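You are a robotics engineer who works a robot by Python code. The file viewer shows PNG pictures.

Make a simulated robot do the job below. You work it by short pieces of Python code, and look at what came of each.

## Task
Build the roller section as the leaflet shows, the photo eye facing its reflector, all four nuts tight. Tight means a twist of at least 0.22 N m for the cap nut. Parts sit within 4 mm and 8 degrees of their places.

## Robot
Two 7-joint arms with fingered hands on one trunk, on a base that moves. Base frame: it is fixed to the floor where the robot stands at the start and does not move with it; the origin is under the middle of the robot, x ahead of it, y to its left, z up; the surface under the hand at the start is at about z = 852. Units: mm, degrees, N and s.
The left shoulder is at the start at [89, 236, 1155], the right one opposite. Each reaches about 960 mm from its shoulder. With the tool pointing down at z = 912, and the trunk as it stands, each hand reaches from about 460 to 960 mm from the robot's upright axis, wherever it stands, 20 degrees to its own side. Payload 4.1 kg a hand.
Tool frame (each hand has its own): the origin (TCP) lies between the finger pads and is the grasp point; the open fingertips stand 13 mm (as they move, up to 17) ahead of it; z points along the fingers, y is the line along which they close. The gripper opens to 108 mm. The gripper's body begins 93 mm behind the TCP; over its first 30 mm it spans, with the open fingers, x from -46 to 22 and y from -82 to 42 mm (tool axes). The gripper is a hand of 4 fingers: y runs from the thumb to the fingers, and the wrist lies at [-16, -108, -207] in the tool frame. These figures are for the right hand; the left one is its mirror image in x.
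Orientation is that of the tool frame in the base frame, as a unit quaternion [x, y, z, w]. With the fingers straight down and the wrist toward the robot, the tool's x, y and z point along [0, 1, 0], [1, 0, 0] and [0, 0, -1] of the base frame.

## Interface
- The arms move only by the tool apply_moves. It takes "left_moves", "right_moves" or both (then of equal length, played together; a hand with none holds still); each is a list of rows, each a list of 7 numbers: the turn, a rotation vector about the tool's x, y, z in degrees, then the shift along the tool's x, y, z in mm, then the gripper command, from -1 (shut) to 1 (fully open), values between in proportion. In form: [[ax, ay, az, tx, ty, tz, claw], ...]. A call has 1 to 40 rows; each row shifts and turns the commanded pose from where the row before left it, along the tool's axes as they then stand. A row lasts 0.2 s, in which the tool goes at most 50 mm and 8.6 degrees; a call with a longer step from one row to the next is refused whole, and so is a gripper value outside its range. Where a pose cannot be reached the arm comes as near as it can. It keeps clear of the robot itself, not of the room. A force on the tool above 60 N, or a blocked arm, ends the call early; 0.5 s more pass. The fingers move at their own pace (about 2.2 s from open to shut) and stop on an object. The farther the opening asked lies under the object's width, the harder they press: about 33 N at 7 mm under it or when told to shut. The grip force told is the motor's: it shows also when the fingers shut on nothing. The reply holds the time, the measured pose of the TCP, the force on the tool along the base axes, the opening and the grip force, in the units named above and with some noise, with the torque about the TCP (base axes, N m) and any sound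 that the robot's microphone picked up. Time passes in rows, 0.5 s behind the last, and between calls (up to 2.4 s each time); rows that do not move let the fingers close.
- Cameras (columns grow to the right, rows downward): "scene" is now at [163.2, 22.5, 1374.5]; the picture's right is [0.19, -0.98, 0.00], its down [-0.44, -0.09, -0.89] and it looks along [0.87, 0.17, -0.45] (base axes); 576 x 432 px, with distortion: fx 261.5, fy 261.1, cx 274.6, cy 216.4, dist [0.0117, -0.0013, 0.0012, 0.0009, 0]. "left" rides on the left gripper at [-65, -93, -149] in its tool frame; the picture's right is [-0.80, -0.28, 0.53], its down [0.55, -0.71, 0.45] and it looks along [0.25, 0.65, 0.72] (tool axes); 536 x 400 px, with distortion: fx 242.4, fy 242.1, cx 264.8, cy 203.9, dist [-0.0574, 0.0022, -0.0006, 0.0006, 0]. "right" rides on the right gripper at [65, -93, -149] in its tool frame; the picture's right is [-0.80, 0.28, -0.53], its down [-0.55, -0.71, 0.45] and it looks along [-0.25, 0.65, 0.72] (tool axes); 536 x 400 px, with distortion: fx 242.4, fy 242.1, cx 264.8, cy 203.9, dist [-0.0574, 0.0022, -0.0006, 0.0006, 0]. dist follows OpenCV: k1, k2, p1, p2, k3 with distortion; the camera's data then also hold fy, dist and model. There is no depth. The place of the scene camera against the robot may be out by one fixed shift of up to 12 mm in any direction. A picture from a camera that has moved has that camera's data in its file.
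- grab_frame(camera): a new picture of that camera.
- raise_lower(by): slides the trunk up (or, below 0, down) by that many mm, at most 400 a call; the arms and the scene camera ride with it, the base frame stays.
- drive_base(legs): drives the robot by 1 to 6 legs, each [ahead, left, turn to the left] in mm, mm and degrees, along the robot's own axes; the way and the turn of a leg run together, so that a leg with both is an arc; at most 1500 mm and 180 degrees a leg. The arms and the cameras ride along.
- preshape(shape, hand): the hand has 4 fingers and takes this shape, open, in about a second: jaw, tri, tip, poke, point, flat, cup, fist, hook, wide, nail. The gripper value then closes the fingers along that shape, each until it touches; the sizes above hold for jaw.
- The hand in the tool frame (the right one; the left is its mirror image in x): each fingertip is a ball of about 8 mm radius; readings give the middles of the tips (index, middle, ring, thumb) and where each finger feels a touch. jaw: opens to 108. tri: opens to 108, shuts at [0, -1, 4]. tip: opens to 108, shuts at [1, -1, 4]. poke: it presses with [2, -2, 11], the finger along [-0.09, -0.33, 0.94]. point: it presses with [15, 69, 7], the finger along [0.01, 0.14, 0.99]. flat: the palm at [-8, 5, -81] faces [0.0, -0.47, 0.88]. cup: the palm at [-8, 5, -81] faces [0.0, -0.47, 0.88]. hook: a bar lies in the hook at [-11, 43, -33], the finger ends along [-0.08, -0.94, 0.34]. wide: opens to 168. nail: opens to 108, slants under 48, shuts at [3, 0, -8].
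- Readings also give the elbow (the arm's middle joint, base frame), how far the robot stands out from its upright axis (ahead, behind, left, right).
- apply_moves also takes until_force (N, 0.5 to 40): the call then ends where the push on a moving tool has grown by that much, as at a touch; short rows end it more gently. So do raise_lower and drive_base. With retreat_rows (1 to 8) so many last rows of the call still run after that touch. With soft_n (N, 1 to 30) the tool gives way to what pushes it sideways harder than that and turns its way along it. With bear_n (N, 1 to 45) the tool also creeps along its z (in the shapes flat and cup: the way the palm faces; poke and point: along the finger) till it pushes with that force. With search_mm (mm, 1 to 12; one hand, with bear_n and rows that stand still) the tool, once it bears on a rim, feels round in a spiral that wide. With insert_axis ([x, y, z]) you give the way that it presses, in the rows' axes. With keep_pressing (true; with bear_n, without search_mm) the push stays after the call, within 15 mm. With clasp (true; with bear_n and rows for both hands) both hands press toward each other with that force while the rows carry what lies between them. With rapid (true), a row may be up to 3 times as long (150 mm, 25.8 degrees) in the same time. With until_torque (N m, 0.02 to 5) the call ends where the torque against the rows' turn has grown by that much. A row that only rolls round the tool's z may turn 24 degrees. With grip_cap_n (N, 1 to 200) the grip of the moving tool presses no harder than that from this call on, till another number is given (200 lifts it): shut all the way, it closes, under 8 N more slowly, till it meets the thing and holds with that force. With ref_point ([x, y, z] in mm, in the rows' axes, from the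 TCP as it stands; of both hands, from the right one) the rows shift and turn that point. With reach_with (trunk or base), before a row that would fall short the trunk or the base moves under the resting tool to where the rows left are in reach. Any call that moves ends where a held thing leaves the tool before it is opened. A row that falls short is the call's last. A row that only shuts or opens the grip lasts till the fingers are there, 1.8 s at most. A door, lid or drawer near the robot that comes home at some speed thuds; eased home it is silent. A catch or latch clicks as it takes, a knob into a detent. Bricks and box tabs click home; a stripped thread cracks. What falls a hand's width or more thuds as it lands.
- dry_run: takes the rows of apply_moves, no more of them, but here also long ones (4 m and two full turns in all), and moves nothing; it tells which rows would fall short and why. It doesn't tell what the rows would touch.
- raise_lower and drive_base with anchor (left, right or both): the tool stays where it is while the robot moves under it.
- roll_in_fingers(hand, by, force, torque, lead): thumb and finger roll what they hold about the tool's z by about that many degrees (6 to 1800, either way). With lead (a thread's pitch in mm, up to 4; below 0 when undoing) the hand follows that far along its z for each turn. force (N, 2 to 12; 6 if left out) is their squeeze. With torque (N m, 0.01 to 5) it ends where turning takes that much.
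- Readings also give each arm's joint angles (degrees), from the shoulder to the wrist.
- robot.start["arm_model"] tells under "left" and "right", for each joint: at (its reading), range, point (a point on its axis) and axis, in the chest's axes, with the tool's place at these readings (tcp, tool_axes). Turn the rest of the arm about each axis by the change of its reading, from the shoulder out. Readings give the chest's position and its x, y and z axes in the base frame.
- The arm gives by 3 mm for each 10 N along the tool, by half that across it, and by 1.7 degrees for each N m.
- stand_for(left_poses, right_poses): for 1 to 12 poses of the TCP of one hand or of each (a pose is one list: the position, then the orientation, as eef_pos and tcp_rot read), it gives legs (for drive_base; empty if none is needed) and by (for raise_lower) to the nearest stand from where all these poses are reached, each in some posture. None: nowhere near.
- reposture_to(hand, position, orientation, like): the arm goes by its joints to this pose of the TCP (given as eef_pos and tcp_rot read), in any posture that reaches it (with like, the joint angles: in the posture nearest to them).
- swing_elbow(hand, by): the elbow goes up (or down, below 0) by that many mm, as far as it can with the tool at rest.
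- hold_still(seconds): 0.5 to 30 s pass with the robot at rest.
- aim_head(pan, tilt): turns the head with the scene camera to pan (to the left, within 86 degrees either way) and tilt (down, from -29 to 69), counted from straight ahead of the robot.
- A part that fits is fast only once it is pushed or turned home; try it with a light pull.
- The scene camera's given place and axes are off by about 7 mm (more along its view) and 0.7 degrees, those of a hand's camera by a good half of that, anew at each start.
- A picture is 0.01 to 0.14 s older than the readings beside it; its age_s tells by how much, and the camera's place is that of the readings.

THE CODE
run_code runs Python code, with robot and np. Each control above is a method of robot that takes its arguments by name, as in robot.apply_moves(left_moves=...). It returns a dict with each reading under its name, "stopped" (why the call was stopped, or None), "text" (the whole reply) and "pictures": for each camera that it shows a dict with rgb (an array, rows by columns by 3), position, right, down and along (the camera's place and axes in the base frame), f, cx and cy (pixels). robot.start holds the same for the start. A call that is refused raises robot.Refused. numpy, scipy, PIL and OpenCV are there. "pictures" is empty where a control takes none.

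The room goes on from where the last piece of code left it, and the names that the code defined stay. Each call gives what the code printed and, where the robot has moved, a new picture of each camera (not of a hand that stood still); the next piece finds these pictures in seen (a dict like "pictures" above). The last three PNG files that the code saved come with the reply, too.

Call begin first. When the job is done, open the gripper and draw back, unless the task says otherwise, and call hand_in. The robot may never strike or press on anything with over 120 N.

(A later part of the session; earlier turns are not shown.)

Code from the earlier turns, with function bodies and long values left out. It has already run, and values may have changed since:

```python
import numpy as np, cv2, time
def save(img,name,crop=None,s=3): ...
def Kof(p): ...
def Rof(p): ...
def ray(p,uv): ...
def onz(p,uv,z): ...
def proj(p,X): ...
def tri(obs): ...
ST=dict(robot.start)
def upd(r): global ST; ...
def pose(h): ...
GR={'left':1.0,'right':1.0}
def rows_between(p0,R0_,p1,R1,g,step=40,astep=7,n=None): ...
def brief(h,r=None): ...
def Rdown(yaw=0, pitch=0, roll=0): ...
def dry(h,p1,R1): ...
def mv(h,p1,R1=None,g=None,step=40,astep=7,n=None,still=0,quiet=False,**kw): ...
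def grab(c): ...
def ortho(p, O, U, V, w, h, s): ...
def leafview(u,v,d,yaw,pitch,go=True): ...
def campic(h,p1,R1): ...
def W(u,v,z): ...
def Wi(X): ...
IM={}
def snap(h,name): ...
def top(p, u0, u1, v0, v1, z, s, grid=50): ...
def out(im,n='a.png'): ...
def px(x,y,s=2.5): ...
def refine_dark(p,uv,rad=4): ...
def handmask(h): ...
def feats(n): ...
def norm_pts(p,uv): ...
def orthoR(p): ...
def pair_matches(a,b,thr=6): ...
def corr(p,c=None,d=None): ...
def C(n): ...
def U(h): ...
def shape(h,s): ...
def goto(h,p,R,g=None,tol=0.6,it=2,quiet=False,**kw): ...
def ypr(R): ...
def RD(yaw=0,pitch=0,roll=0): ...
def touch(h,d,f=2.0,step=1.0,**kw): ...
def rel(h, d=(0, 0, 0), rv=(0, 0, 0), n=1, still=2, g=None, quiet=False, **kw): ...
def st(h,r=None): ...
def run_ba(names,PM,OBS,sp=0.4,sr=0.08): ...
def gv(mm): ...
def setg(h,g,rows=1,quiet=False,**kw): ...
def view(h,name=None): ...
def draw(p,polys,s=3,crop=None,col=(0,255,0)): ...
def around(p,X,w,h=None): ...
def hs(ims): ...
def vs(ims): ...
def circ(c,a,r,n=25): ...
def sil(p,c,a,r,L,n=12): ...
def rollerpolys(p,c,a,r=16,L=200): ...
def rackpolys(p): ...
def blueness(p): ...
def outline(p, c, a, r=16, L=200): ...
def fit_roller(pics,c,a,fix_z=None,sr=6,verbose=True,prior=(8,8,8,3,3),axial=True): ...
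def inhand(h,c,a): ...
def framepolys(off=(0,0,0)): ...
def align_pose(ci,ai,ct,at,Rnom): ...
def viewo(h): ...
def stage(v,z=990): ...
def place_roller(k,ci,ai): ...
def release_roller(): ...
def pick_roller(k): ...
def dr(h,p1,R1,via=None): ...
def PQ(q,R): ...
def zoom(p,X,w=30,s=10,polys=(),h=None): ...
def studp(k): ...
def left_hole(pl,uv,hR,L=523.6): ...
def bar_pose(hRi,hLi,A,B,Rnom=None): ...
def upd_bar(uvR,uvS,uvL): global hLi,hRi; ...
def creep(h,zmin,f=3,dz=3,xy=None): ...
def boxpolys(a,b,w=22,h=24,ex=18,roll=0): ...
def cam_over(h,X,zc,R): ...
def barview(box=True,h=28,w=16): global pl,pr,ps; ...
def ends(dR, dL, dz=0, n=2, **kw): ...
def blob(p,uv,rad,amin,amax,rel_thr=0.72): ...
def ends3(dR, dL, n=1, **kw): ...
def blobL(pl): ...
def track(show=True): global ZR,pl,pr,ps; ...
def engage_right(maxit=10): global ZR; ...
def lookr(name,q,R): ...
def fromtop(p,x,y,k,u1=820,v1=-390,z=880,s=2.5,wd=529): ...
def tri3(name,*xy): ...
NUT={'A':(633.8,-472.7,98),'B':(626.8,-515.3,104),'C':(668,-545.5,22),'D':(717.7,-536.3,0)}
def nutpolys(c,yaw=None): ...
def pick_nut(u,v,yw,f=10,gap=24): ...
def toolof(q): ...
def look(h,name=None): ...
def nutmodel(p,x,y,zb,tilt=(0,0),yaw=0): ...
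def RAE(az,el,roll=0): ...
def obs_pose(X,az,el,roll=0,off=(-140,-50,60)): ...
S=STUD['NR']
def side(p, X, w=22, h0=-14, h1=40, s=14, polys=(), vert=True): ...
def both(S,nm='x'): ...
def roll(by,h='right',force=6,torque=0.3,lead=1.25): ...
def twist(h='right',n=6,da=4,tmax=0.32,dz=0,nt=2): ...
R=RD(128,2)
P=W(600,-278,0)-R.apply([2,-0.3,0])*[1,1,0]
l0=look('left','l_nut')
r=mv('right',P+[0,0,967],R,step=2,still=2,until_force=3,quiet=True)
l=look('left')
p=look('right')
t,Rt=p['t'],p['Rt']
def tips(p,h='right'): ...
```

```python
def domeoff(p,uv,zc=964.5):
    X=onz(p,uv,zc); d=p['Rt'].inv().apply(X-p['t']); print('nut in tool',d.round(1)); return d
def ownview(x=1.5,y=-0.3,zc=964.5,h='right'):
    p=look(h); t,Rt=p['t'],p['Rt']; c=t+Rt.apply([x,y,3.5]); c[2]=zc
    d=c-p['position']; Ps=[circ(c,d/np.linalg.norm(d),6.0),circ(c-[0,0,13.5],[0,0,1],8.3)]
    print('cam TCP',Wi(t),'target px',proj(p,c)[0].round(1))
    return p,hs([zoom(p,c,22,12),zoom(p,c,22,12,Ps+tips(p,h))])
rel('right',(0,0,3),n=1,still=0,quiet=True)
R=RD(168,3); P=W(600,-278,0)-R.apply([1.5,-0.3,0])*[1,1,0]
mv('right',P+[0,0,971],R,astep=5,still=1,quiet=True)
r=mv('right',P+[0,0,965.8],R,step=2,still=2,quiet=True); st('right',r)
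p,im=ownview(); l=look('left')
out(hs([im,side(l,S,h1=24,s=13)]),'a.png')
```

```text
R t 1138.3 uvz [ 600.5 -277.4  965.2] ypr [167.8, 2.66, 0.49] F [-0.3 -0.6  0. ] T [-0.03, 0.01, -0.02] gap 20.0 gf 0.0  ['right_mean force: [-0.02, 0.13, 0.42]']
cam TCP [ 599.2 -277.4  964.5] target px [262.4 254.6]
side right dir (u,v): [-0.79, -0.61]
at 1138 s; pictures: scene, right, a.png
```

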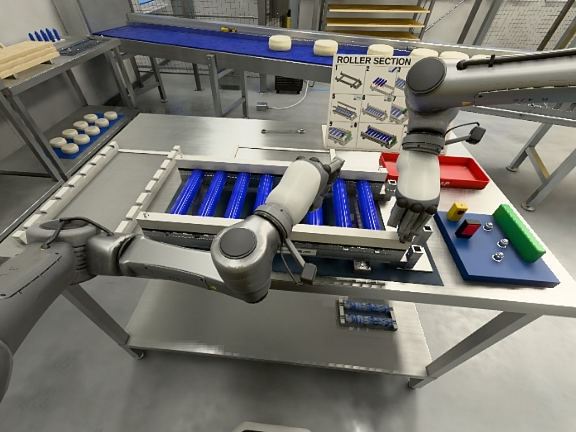

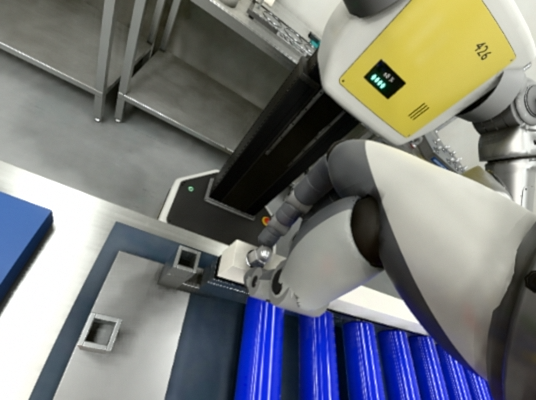

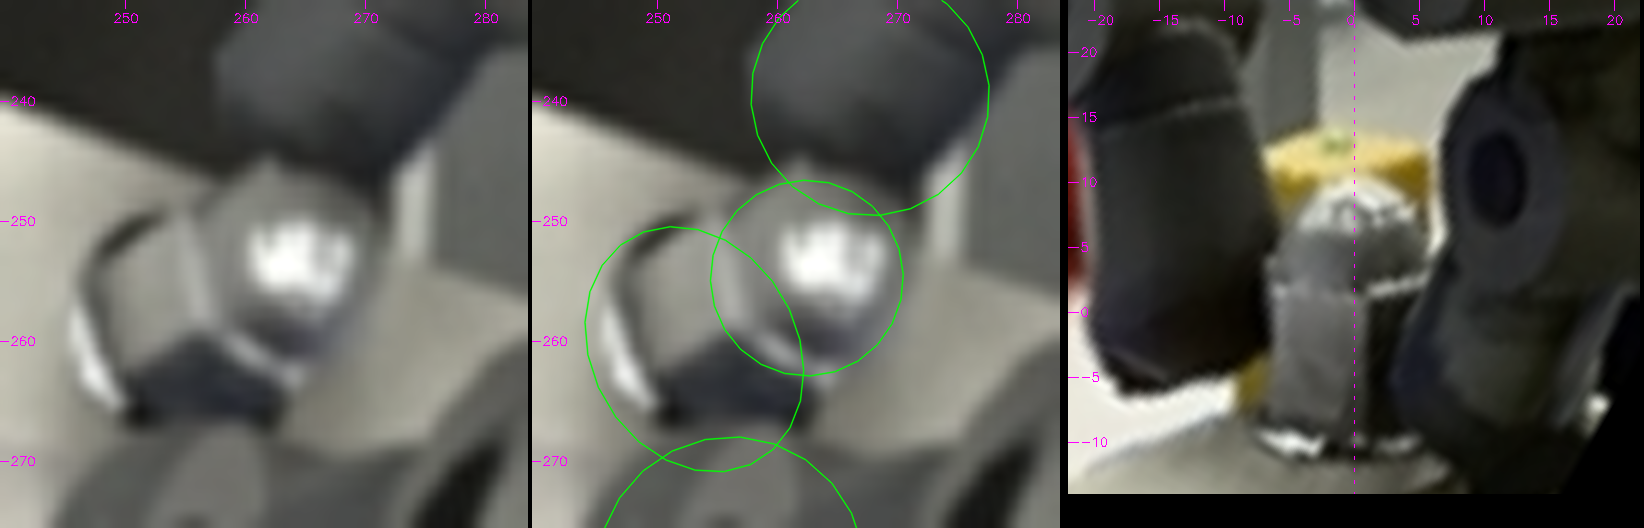

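```python
p_,R_=pose('right')
mv('right',p_+R_.apply([-0.5,0.7,0])*[1,1,0]+[0,0,0.4],None,n=1,still=1,quiet=True)
r=setg('right',-1,rows=3,grip_cap_n=10)
r=setg('right',-1,rows=5,grip_cap_n=40)
def sweep(ang,T,da=4,h='right',still=0):
    n=int(np.ceil(ang/da)); p_,R_=pose(h); ax=R_.inv().apply([0,0,-1.])*ang/n
    r=upd(robot.apply_moves(**{h+'_moves':[[*map(float,ax),0,0,0,-1.0]]*n+[[0,0,0,0,0,0,-1.0]]*still},until_torque=T)); st(h,r); print([ST[h+'_fingertips'][k] for k in(0,3)]); return r
F=Wi(ST['right_mean force'])
if np.hypot(*F[:2])<4: r=sweep(36,0.3)
p,im=ownview(); l=look('left')
out(hs([im,side(l,S,h1=24,s=13)]),'a.png')
```

```text
R t 1140.5 uvz [ 599.2 -276.6  964.5] ypr [167.8, 2.66, 0.49] F [-0.4  0.4  0. ] T [0.01, -0.0, 0.0] gap 10.9 gf 10.2  ['right_mean force: [-0.44, 0.4, 0.1]', 'right_touch: [[0.5, 6.0, 4.6], -, -, [-0.3, -8.2, 2.9]]']
[[1.2, 10.0, 3.8], [-8.9, -3.9, -59.8], [-26.4, -5.9, -68.4], [0.4, -13.7, 2.4]]
R t 1142.0 uvz [ 599.7 -276.7  964.7] ypr [167.88, 2.74, 0.57] F [ 2.  -0.1 -0.5] T [0.02, 0.05, -0.01] gap 7.5 gf 33.3  ['right_mean force: [0.86, 0.72, 0.13]', 'right_touch: [[1.9, 6.6, 5.5], -, -, [0.0, -7.3, 2.4]]']
[[1.2, 10.0, 3.8], [-8.9, -2.5, -63.5], [-26.6, -4.2, -71.2], [0.7, -12.1, 2.5]]
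R t 1144.9 uvz [ 601.3 -274.5  964.9] ypr [141.36, 3.03, -0.03] F [-0.3  0.1  0.7] T [0.04, 0.04, 0.15] gap 7.1 gf 32.8 STOP stopped in row 9 (right hand): the torque grew by the amount asked; the commanded pose is now the measured one ['right_touch: [[1.5, 6.0, 3.2], -, -, [2.4, -7.8, 3.1]]']
[[2.5, 8.9, 4.2], [0.0, -11.7, 2.1]]
cam TCP [ 600.  -277.9  963.5] target px [263.2 254.2]
side right dir (u,v): [-0.79, -0.61]
at 1145 s; pictures: scene, right, a.png
```

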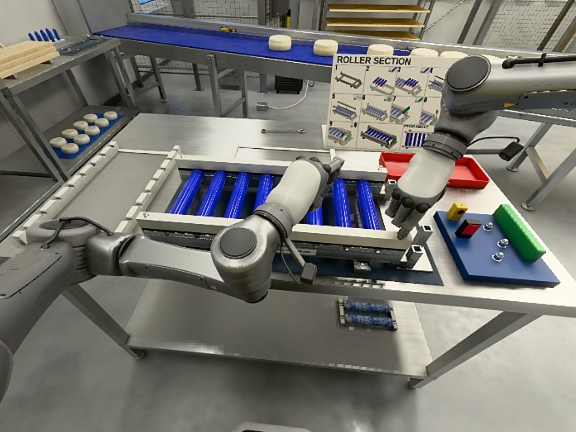

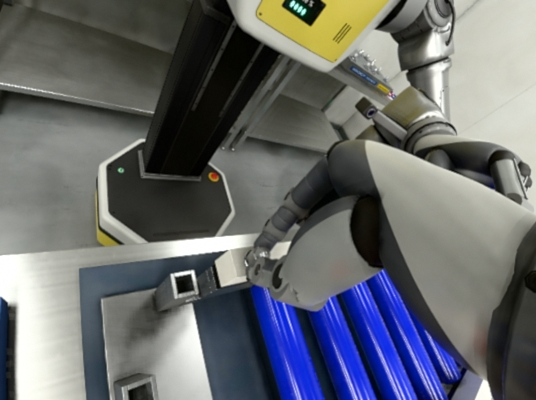

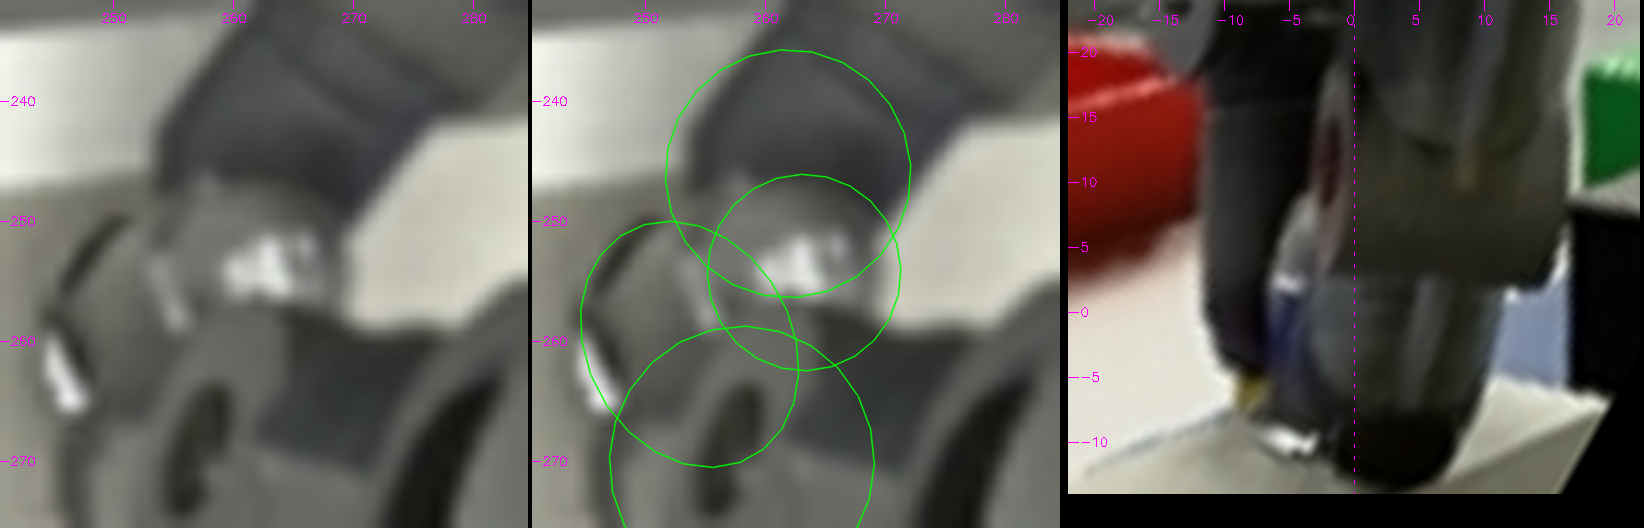

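```python
setg('right',gv(21),rows=2,quiet=True)
rel('right',(0,0,7),n=2,still=0,quiet=True)
R=RD(205,2); P=W(600,-278,0)-R.apply([1.5,-0.3,0])*[1,1,0]
mv('right',P+[0,0,972],R,astep=6,still=1,quiet=True)
r=mv('right',P+[0,0,966.3],R,step=2,still=2,quiet=True); st('right',r)
p,im=ownview(); l=look('left')
out(hs([im,side(l,S,h1=24,s=13)]),'a.png')
```

```text
R t 1151.2 uvz [ 599.7 -277.6  965.2] ypr [-155.31, 1.96, -0.25] F [ 0.3 -0.2  1.1] T [-0.02, 0.0, 0.01] gap 24.5 gf 0.0  ['right_mean force: [-0.53, 0.2, -0.14]']
cam TCP [ 598.9 -278.   964.9] target px [262.1 254.9]
side right dir (u,v): [-0.79, -0.61]
at 1151 s; pictures: scene, right, a.png
```

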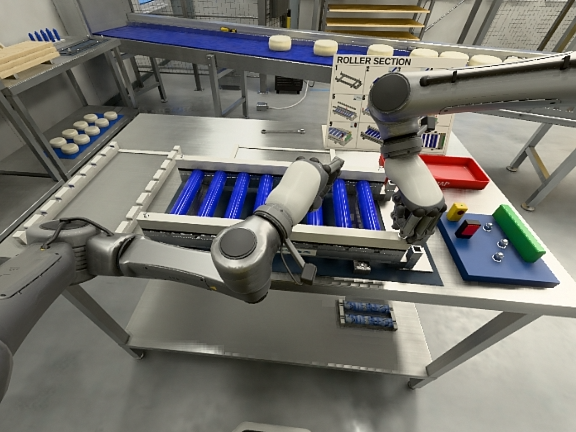

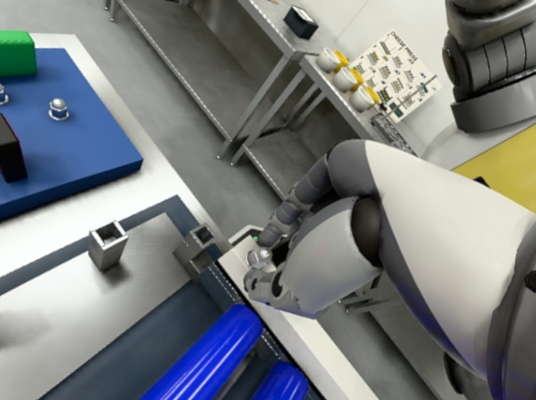

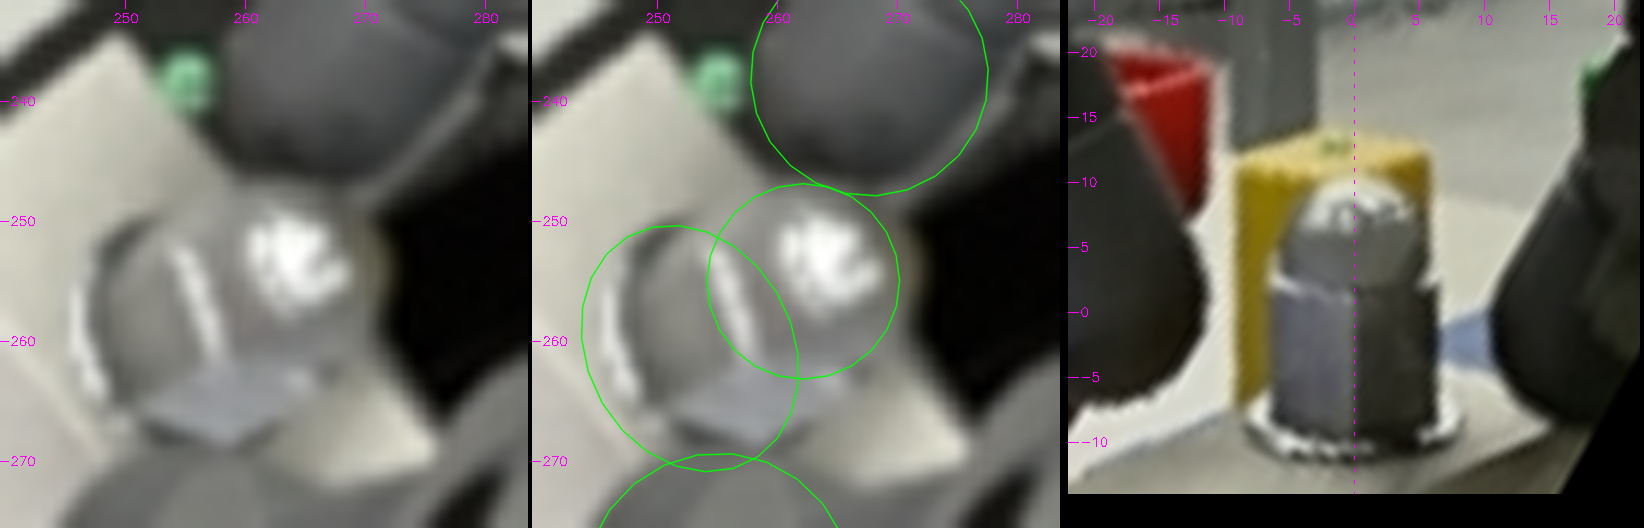

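```python
R=RD(217,2); p_,R_=pose('right')
mv('right',p_+R_.apply([-1.0,0.4,0])*[1,1,0]+[0,0,0.8],R,astep=4,still=2,quiet=True)
p,im=ownview()
r=setg('right',-1,rows=3,grip_cap_n=10)
out(im,'a.png')
```

```text
cam TCP [ 598.8 -277.   967. ] target px [260.7 255.8]
R t 1154.4 uvz [ 597.5 -276.9  966.4] ypr [-143.0, 2.3, -0.18] F [-2.6  0.6 -0.2] T [-0.01, 0.03, -0.04] gap 6.6 gf 10.1  ['right_mean force: [-1.28, -0.64, 0.17]', 'right_touch: [[1.0, 5.2, 4.3], -, -, [-0.1, -6.9, 2.4]]']
[[2.0, 11.2, 5.0], [-8.9, -3.4, -60.4], [-26.3, -5.4, -67.9], [0.3, -12.8, 2.6]]
at 1154 s; pictures: scene, right, a.png
```

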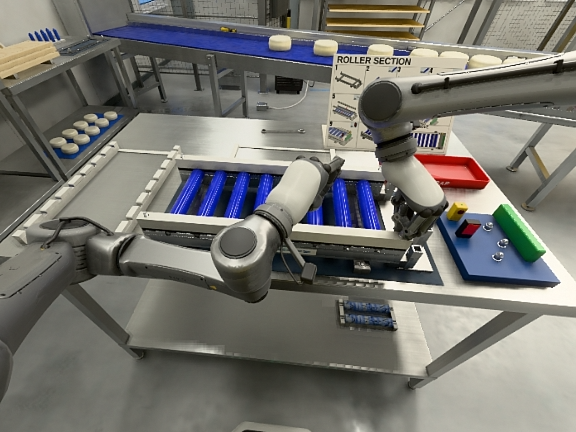

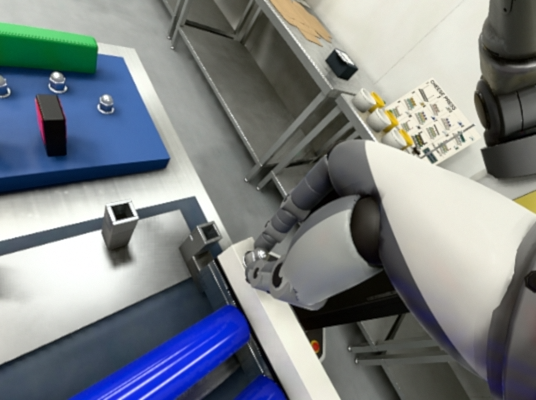

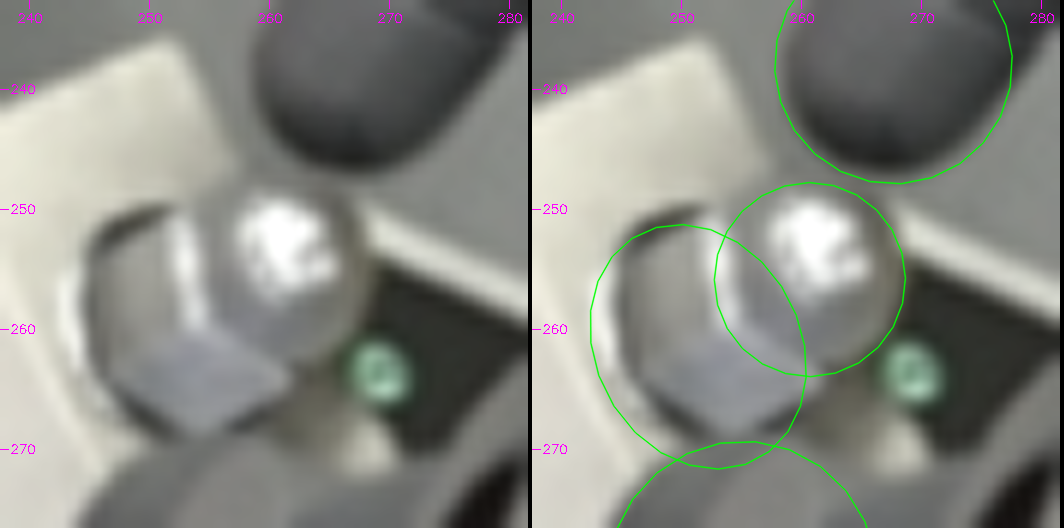

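```python
r=setg('right',gv(17),rows=1,quiet=True)
rel('right',(0,0,-1.0),n=1,still=1)
r=setg('right',-1,rows=2,grip_cap_n=10,quiet=True)
r=setg('right',-1,rows=5,grip_cap_n=40)
F=Wi(ST['right_mean force'])
if np.hypot(*F[:2])<4.5: r=sweep(44,0.33)
setg('right',gv(21),rows=2,quiet=True)
l=look('left'); p,im=ownview()
out(hs([im,side(l,S,h1=24,s=13)]),'a.png')
```

```text
R t 1156.6 uvz [ 597.2 -277.4  966.3] ypr [-142.85, 2.15, -0.12] F [ 0.7  0.4 -0.3] T [-0.04, -0.01, 0.0] gap 19.1 gf 0.0  
R t 1160.2 uvz [ 598.9 -276.4  966. ] ypr [-143.0, 2.3, -0.18] F [ 1.6  4.  -0.6] T [0.03, -0.02, -0.02] gap 7.9 gf 33.5  ['right_mean force: [-0.02, 3.6, 0.12]', 'right_touch: [[2.6, 5.6, 3.5], -, -, [0.9, -7.4, 2.9]]']
[[1.4, 9.5, 4.1], [-8.7, -3.0, -63.9], [-26.6, -3.3, -70.7], [0.3, -12.3, 2.9]]
R t 1164.1 uvz [ 599.9 -276.1  967.2] ypr [-186.26, 1.86, -0.28] F [2.3 3.6 0.8] T [-0.02, -0.01, 0.29] gap 7.3 gf 33.1  ['right_touch: [[1.4, 6.4, 3.8], -, -, [1.4, -7.9, 3.0]]']
[[3.5, 8.9, 3.7], [0.4, -13.2, 2.6]]
cam TCP [ 598.5 -277.6  965. ] target px [262.1 254.9]
side right dir (u,v): [-0.79, -0.61]
at 1167 s; pictures: scene, right, a.png
```

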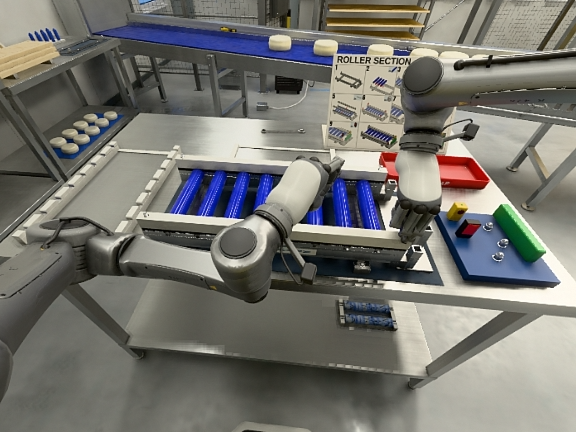

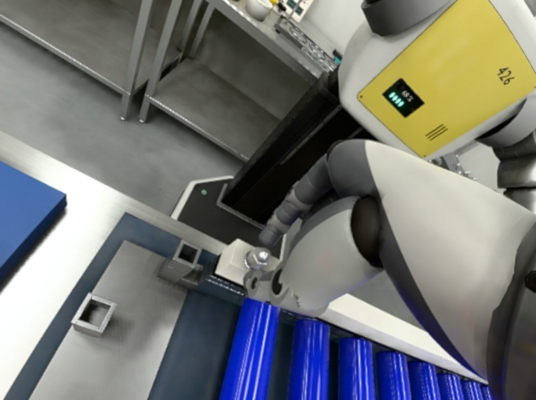

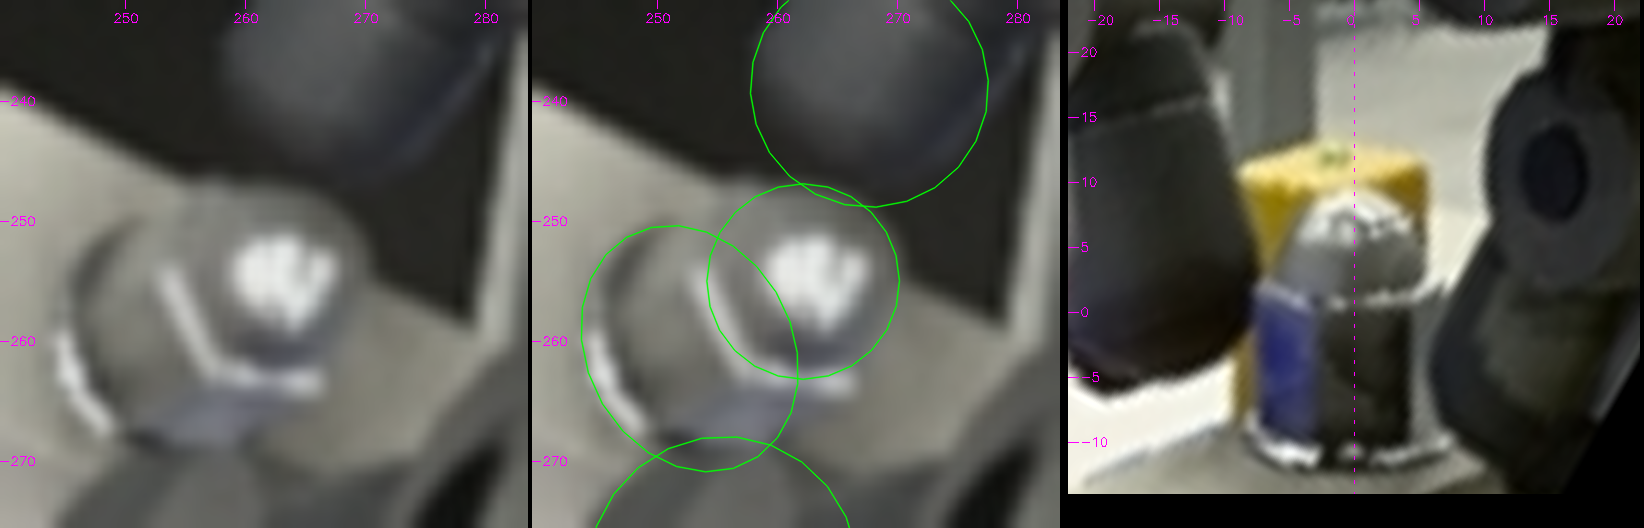

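```python
def regrip(yw,u,v,z=966.0,pitch=2,h='right',lift=6):
    sx=1 if h=='right' else -1
    R=RD(yw,pitch); P=W(u,v,0)-R.apply([1.5*sx,-0.3,0])*[1,1,0]
    if lift:
        rel(h,(0,0,lift),n=2,still=0,quiet=True)
        mv(h,P+[0,0,z+lift],R,astep=6,still=1,quiet=True)
    r=mv(h,P+[0,0,z],R,step=2,still=2,quiet=True); st(h,r)
    p,im=ownview(x=1.5*sx,h=h); return p,im
p,im=regrip(197,600,-278)
r=setg('right',-1,rows=3,grip_cap_n=10)
out(im,'a.png')
```

```text
R t 1169.8 uvz [ 597.7 -276.8  963.7] ypr [-163.38, 1.85, 0.08] F [-0.2  0.1  0.3] T [-0.03, -0.03, -0.01] gap 22.0 gf 0.2  ['right_mean force: [-0.43, -0.24, -0.07]']
cam TCP [ 597.7 -277.5  963.8] target px [262.9 254.4]
R t 1171.7 uvz [ 597.8 -276.6  963.5] ypr [-163.38, 1.85, 0.08] F [ 0.9  0.6 -0.2] T [0.01, -0.02, 0.01] gap 9.9 gf 9.7  ['right_mean force: [0.33, 0.12, 0.2]', 'right_touch: [[1.3, 6.0, 4.4], -, -, [-0.2, -6.9, 2.8]]']
[[0.8, 10.6, 4.3], [-9.4, -3.0, -60.9], [-27.3, -6.0, -68.6], [0.3, -13.0, 3.2]]
at 1172 s; pictures: scene, right, a.png
```

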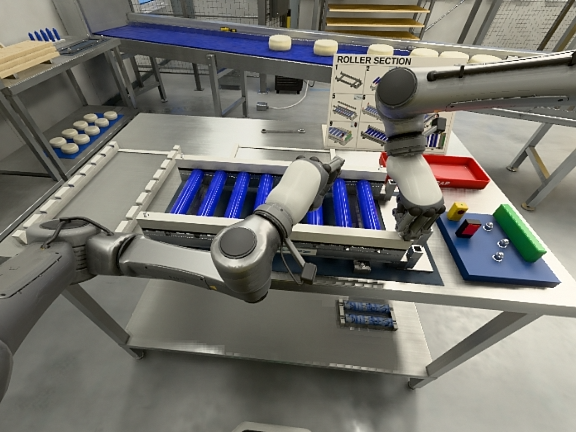

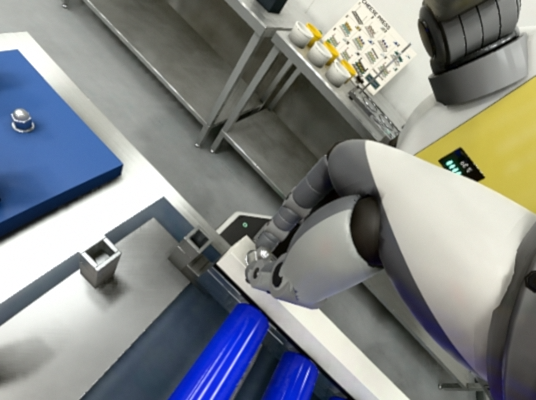

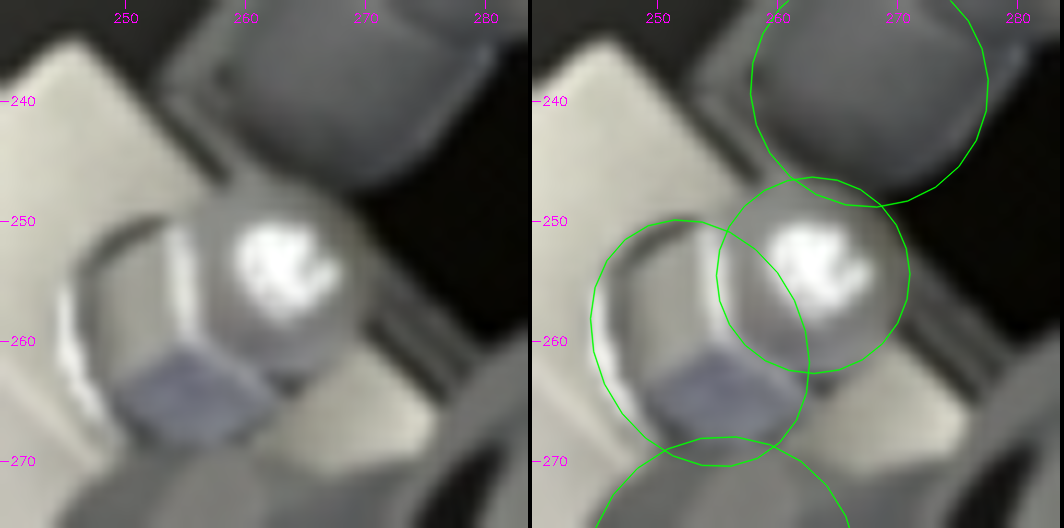

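```python
r=setg('right',-1,rows=5,grip_cap_n=40)
F=Wi(ST['right_mean force'])
if np.hypot(*F[:2])<4.5:
    r=sweep(36,0.36)
    for i in range(2):
        upd(robot.hold_still(seconds=0.5)); print(ST['right_ft_torque'],ST['right_touch'])
setg('right',gv(21),rows=2,quiet=True)
l=look('left'); p,im=ownview()
out(hs([im,side(l,S,h1=24,s=13)]),'a.png')
```

```text
R t 1173.2 uvz [ 598.5 -276.8  965.4] ypr [-163.38, 2.0, 0.05] F [ 3.6  2.2 -0.3] T [-0.01, 0.1, -0.05] gap 7.1 gf 33.1  ['right_mean force: [1.99, 1.64, -0.04]', 'right_touch: [[2.7, 10.0, 8.8], -, -, [1.0, -7.2, 2.7]]']
[[0.8, 10.6, 4.3], [-9.2, -2.7, -63.5], [-27.2, -4.2, -70.7], [1.6, -12.0, 3.0]]
R t 1176.8 uvz [ 598.3 -280.8  966. ] ypr [161.0, 1.88, -0.07] F [ -2.  -11.1   1.7] T [-0.04, -0.19, 0.2] gap 6.3 gf 33.2  ['right_touch: [[0.1, 3.9, 2.9], -, -, [1.9, -10.4, 6.5]]']
[[1.6, 7.2, 2.1], [0.6, -10.3, 3.0]]
[0.01, -0.14, 0.11] [[1.0, 3.6, 3.2], None, None, [1.1, -12.0, 7.0]]
[-0.03, -0.15, 0.13] [[0.2, 3.6, 3.5], None, None, [1.2, -10.6, 6.8]]
cam TCP [ 597.1 -282.7  964.2] target px [262.6 254.6]
side right dir (u,v): [-0.79, -0.61]
at 1181 s; pictures: scene, right, a.png
```

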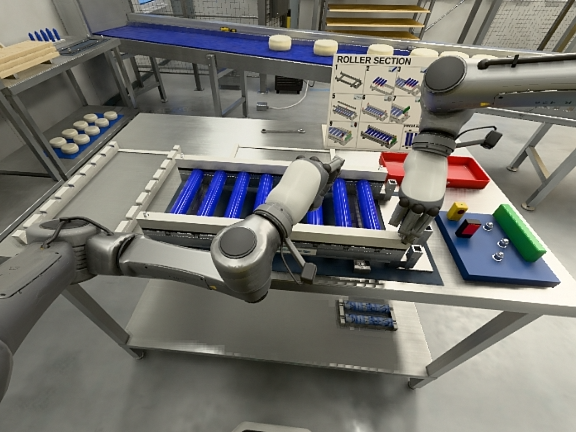

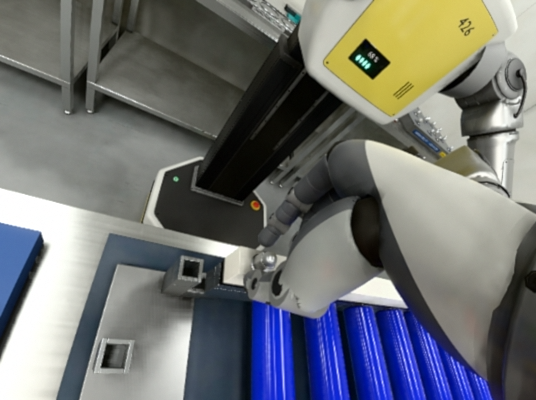

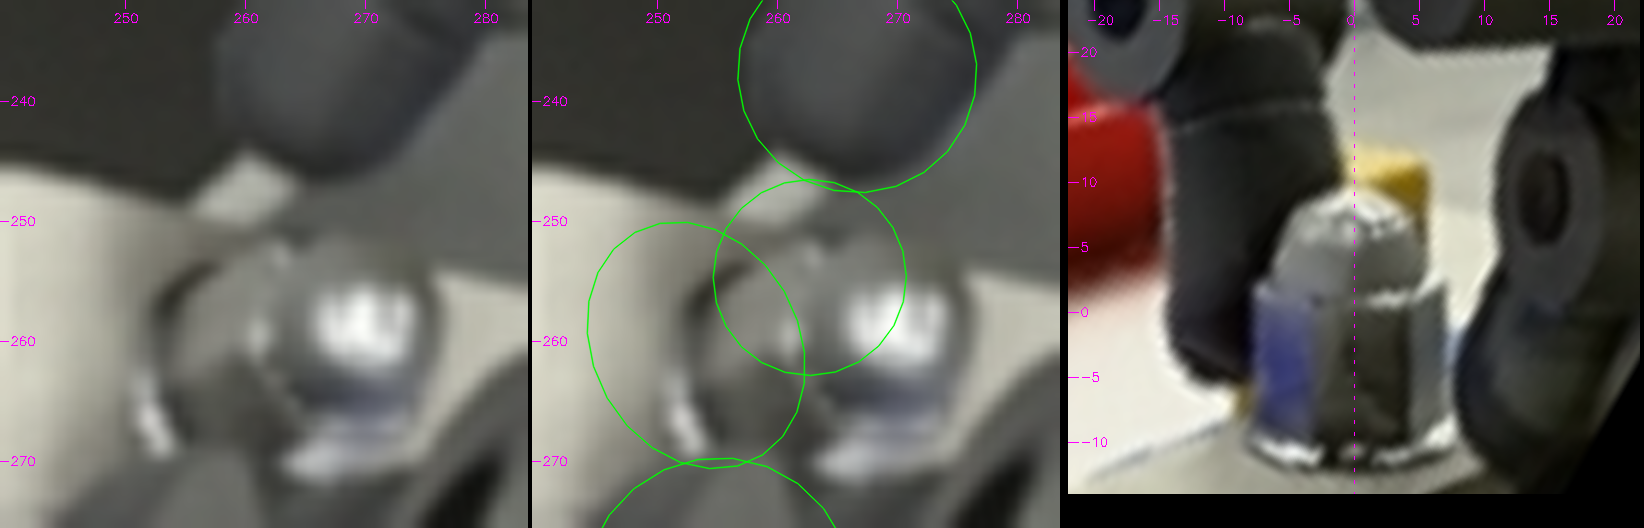

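```python
mv('right',W(598,-282,1010),None,step=10,quiet=True)
mv('right',W(615,-400,1010),RD(130),step=30,astep=5,quiet=True)
u,v,yw=NUT['B']; u+=0.4; v-=0.4
R=RD(yw); P=W(u,v,0)-R.apply([1.0,-0.5,0])
mv('right',P+[0,0,1000],R,step=30,astep=5,quiet=True)
setg('right',gv(24),rows=1,quiet=True)
goto('right',P+[0,0,925],R,step=15,it=1)
r=mv('right',P+[0,0,897],R,step=6,still=2,quiet=True); st('right',r)
p,im=ownview(x=1.0,y=-0.5,zc=885.5)
out(im,'a.png')
```

```text
R t 1188.8 uvz [ 629.3 -514.8  926. ] ypr [104.15, -0.29, 0.29] F [-0.2  0.5 -0.6] T [0.02, 0.01, -0.01] gap 24.1 gf 0.1  
R t 1190.3 uvz [ 629.4 -514.7  896.4] ypr [103.56, -0.27, -0.18] F [ 0.3 -0.2 -0.3] T [0.02, -0.0, -0.01] gap 24.1 gf 0.1  ['right_mean force: [-0.16, 0.43, -0.34]']
cam TCP [ 627.9 -516.2  896.6] target px [255.3 259.5]
at 1190 s; pictures: scene, right, a.png
```

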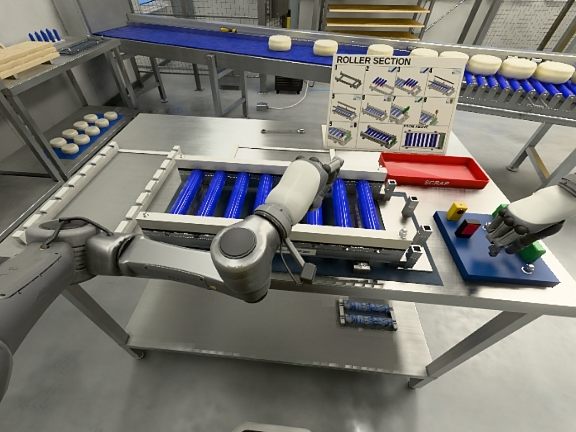

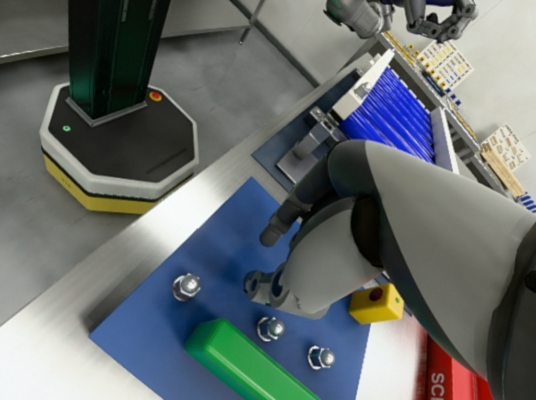

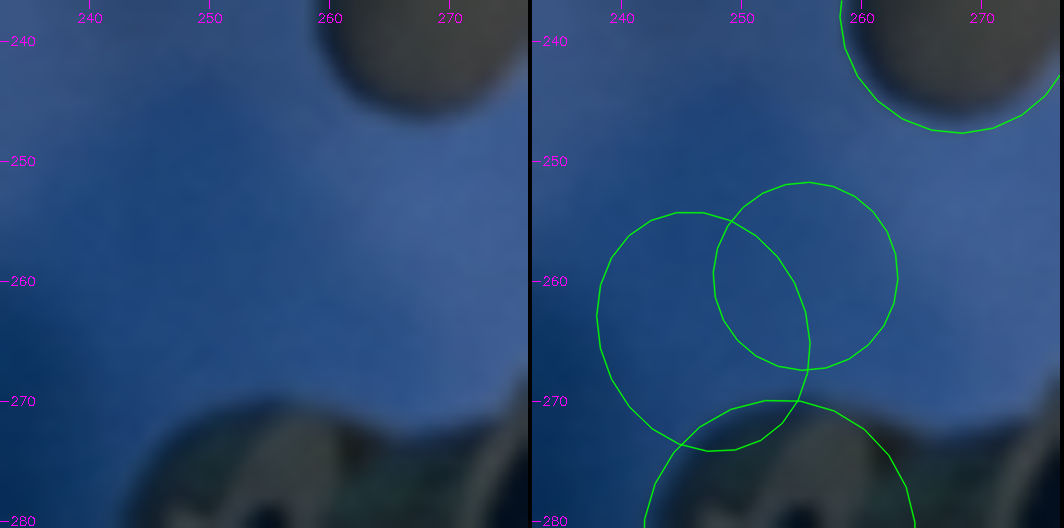

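```python
q=p
r=mv('right',W(629,-500,960),None,step=10,still=1,quiet=True); st('right',r)
p=look('right','tray2'); p0=corr(IM['n0'])
out(hs([top(p0,560,780,-620,-430,880,3.2,grid=20),top(q,560,780,-620,-430,880,3.2,grid=20),top(p,560,780,-620,-430,880,3.2,grid=20)]),'a.png')
```

```text
R t 1192.1 uvz [ 629.7 -501.5  961.8] ypr [103.56, -0.27, -0.18] F [ 1.2 -0.7 -0.8] T [-0.05, -0.04, 0.02] gap 24.1 gf 0.1
at 1192 s; pictures: scene, right, a.png
```

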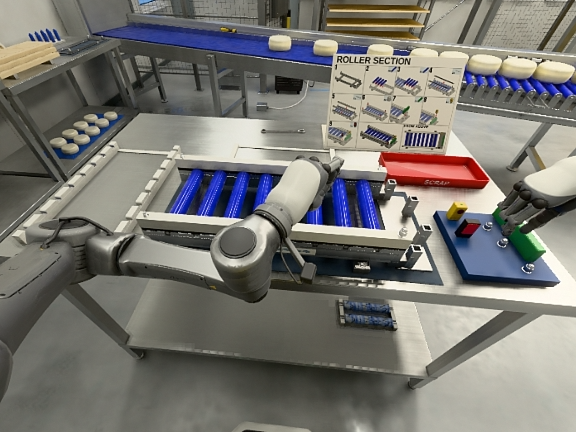

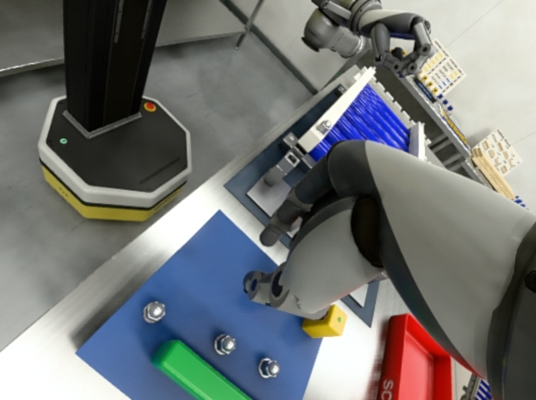

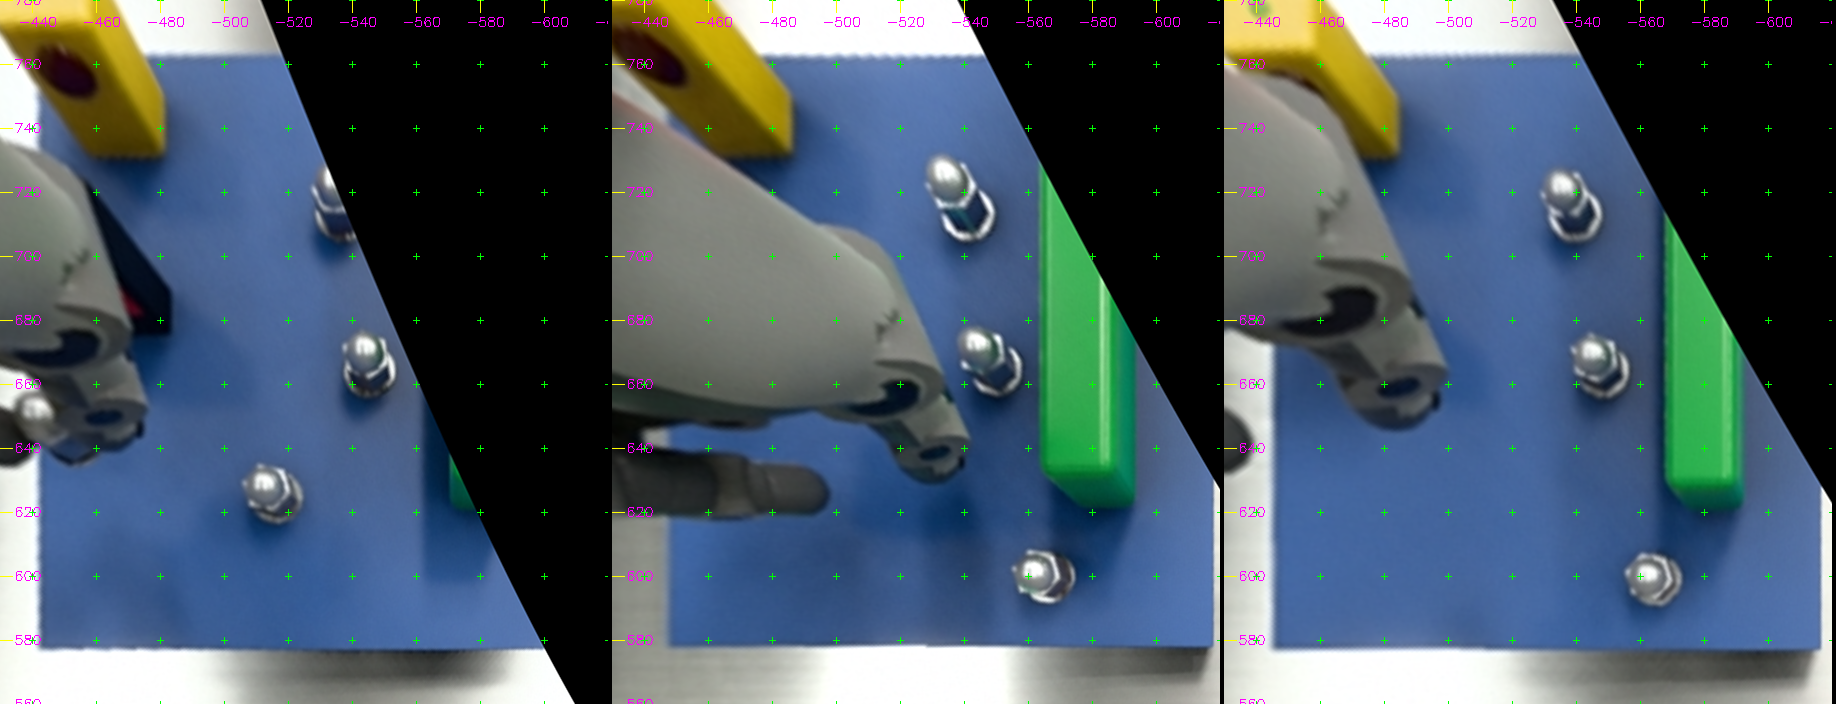

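```python
print([k for k in ST.keys()][30:])
print(ST['right_joint angles'],Wi(ST['right_elbow']),ST['chest position'],ST['trunk travel left (down, up)'])
print(r['text'])
s=view('scene','s2')
out(hs([zoom(corr(IM['s0']),W(640,-520,880),50,7),zoom(s,W(640,-520,880),50,7)]),'a.png')
```

```text
['arm_model', "right joints allow a turn about the tool's z of", 'taken', 'right hand out of reach, approached as far as the arm can', "left joints allow a turn about the tool's z of", 'stopped in row 15 (right hand)', 'left_mean force', 'right_mean force', 'right_touch', 'stopped in row 8 (left hand)', 'left_touch', 'stopped in row 15 (left hand)', 'stopped in row 17 (left hand)', 'stopped in row 16 (left hand)', 'stopped in row 5 (left hand)', 'stopped in row 9 (left hand)', 'stopped in row 14 (left hand)', 'stopped in row 7 (left hand)', 'stopped in row 13 (left hand)', 'stopped in row 10 (right hand)', 'fingers rolled', 'strokes', 'stopped in row 2 (right hand)', 'stopped in row 3 (right hand)', 'stopped in row 9 (right hand)']
[94.9, 88.7, -101.9, 93.7, 145.2, -75.6, -93.9] [ 342.6 -627.1 1279.1] [111.3, -45.6, 1144.8] [-652.0, 288.0]
time: 1192.1
left_eef_pos: [655.4, -24.6, 1034.1]
left_tcp_rot: [0.715, 0.49, 0.281, 0.411]
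left_wrist_force: [-0.1, 1.0, -0.7]
left_ft_torque: [0.01, -0.03, 0.01]
left_finger_gap: 0.1
left_grip_force: 0.0
left_shape: fist
left_fingertips: [[-8.0, 9.7, -20.3], [11.0, -7.8, -62.1], [27.3, -10.2, -67.6], [-10.2, 24.0, -37.0]]
left_joint angles: [52.5, 35.9, -76.1, 129.7, -37.5, -69.7, 87.6]
left_elbow: [427.1, 400.8, 969.4]
right_eef_pos: [698.3, -400.5, 961.8]
right_tcp_rot: [-0.193, 0.981, -0.002, 0.002]
right_wrist_force: [1.3, -0.5, -0.8]
right_ft_torque: [-0.04, -0.05, 0.02]
right_finger_gap: 24.1
right_grip_force: 0.1
right_shape: tip
right_fingertips: [[-0.1, 18.6, 3.9], [-8.8, -3.9, -50.7], [-26.7, -7.9, -60.4], [0.3, -20.9, 3.0]]
right_joint angles: [94.9, 88.7, -101.9, 93.7, 145.2, -75.6, -93.9]
right_elbow: [433.5, -568.1, 1279.1]
right joints allow a turn about the tool's z of: [220.0, -110.0]
trunk travel left (down, up): [-652.0, 288.0]
robot x, y, heading: [105.3, -46.2, 8.9]
stands out: [617.0, 289.0, 453.0, 647.0]
chest position: [111.3, -45.6, 1144.8]
chest axes: [[0.988, 0.1542, -0.0037], [-0.1542, 0.988, 0.0012], [0.0038, -0.0006, 1.0]]
head pan, tilt: [5.0, 44.9]
at 1192 s; pictures: a.png
```

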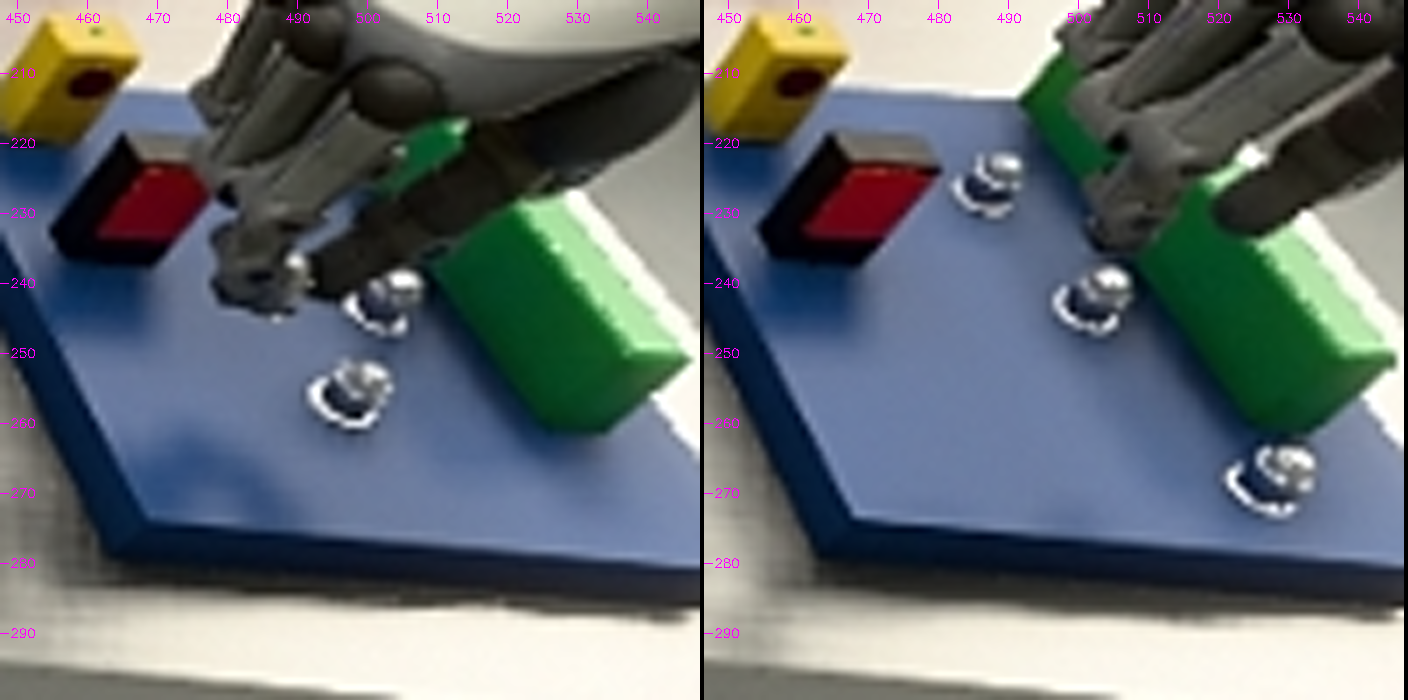

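```python
def nuttop(p,u,v,z=884,s=14,w=16,yaw=None):
    im=top(p,u-w,u+w,v-w,v+w,z,s,grid=5)
    if yaw is not None:
        a=np.radians(yaw+30+60*np.arange(7)); pts=np.c_[(w-7.4*np.sin(a))*s,(w-7.4*np.cos(a))*s]
        cv2.polylines(im,[np.round(pts).astype(np.int32)],False,(255,0,0),1,cv2.LINE_AA)
    return im
out(vs([hs([nuttop(p,599,-562),nuttop(q,599,-562),nuttop(p,599,-562,z=873)]),hs([nuttop(p,668,-545),nuttop(p,718,-536),nuttop(q,718,-536)])]),'a.png')
```

```text
at 1192 s; pictures: a.png
```

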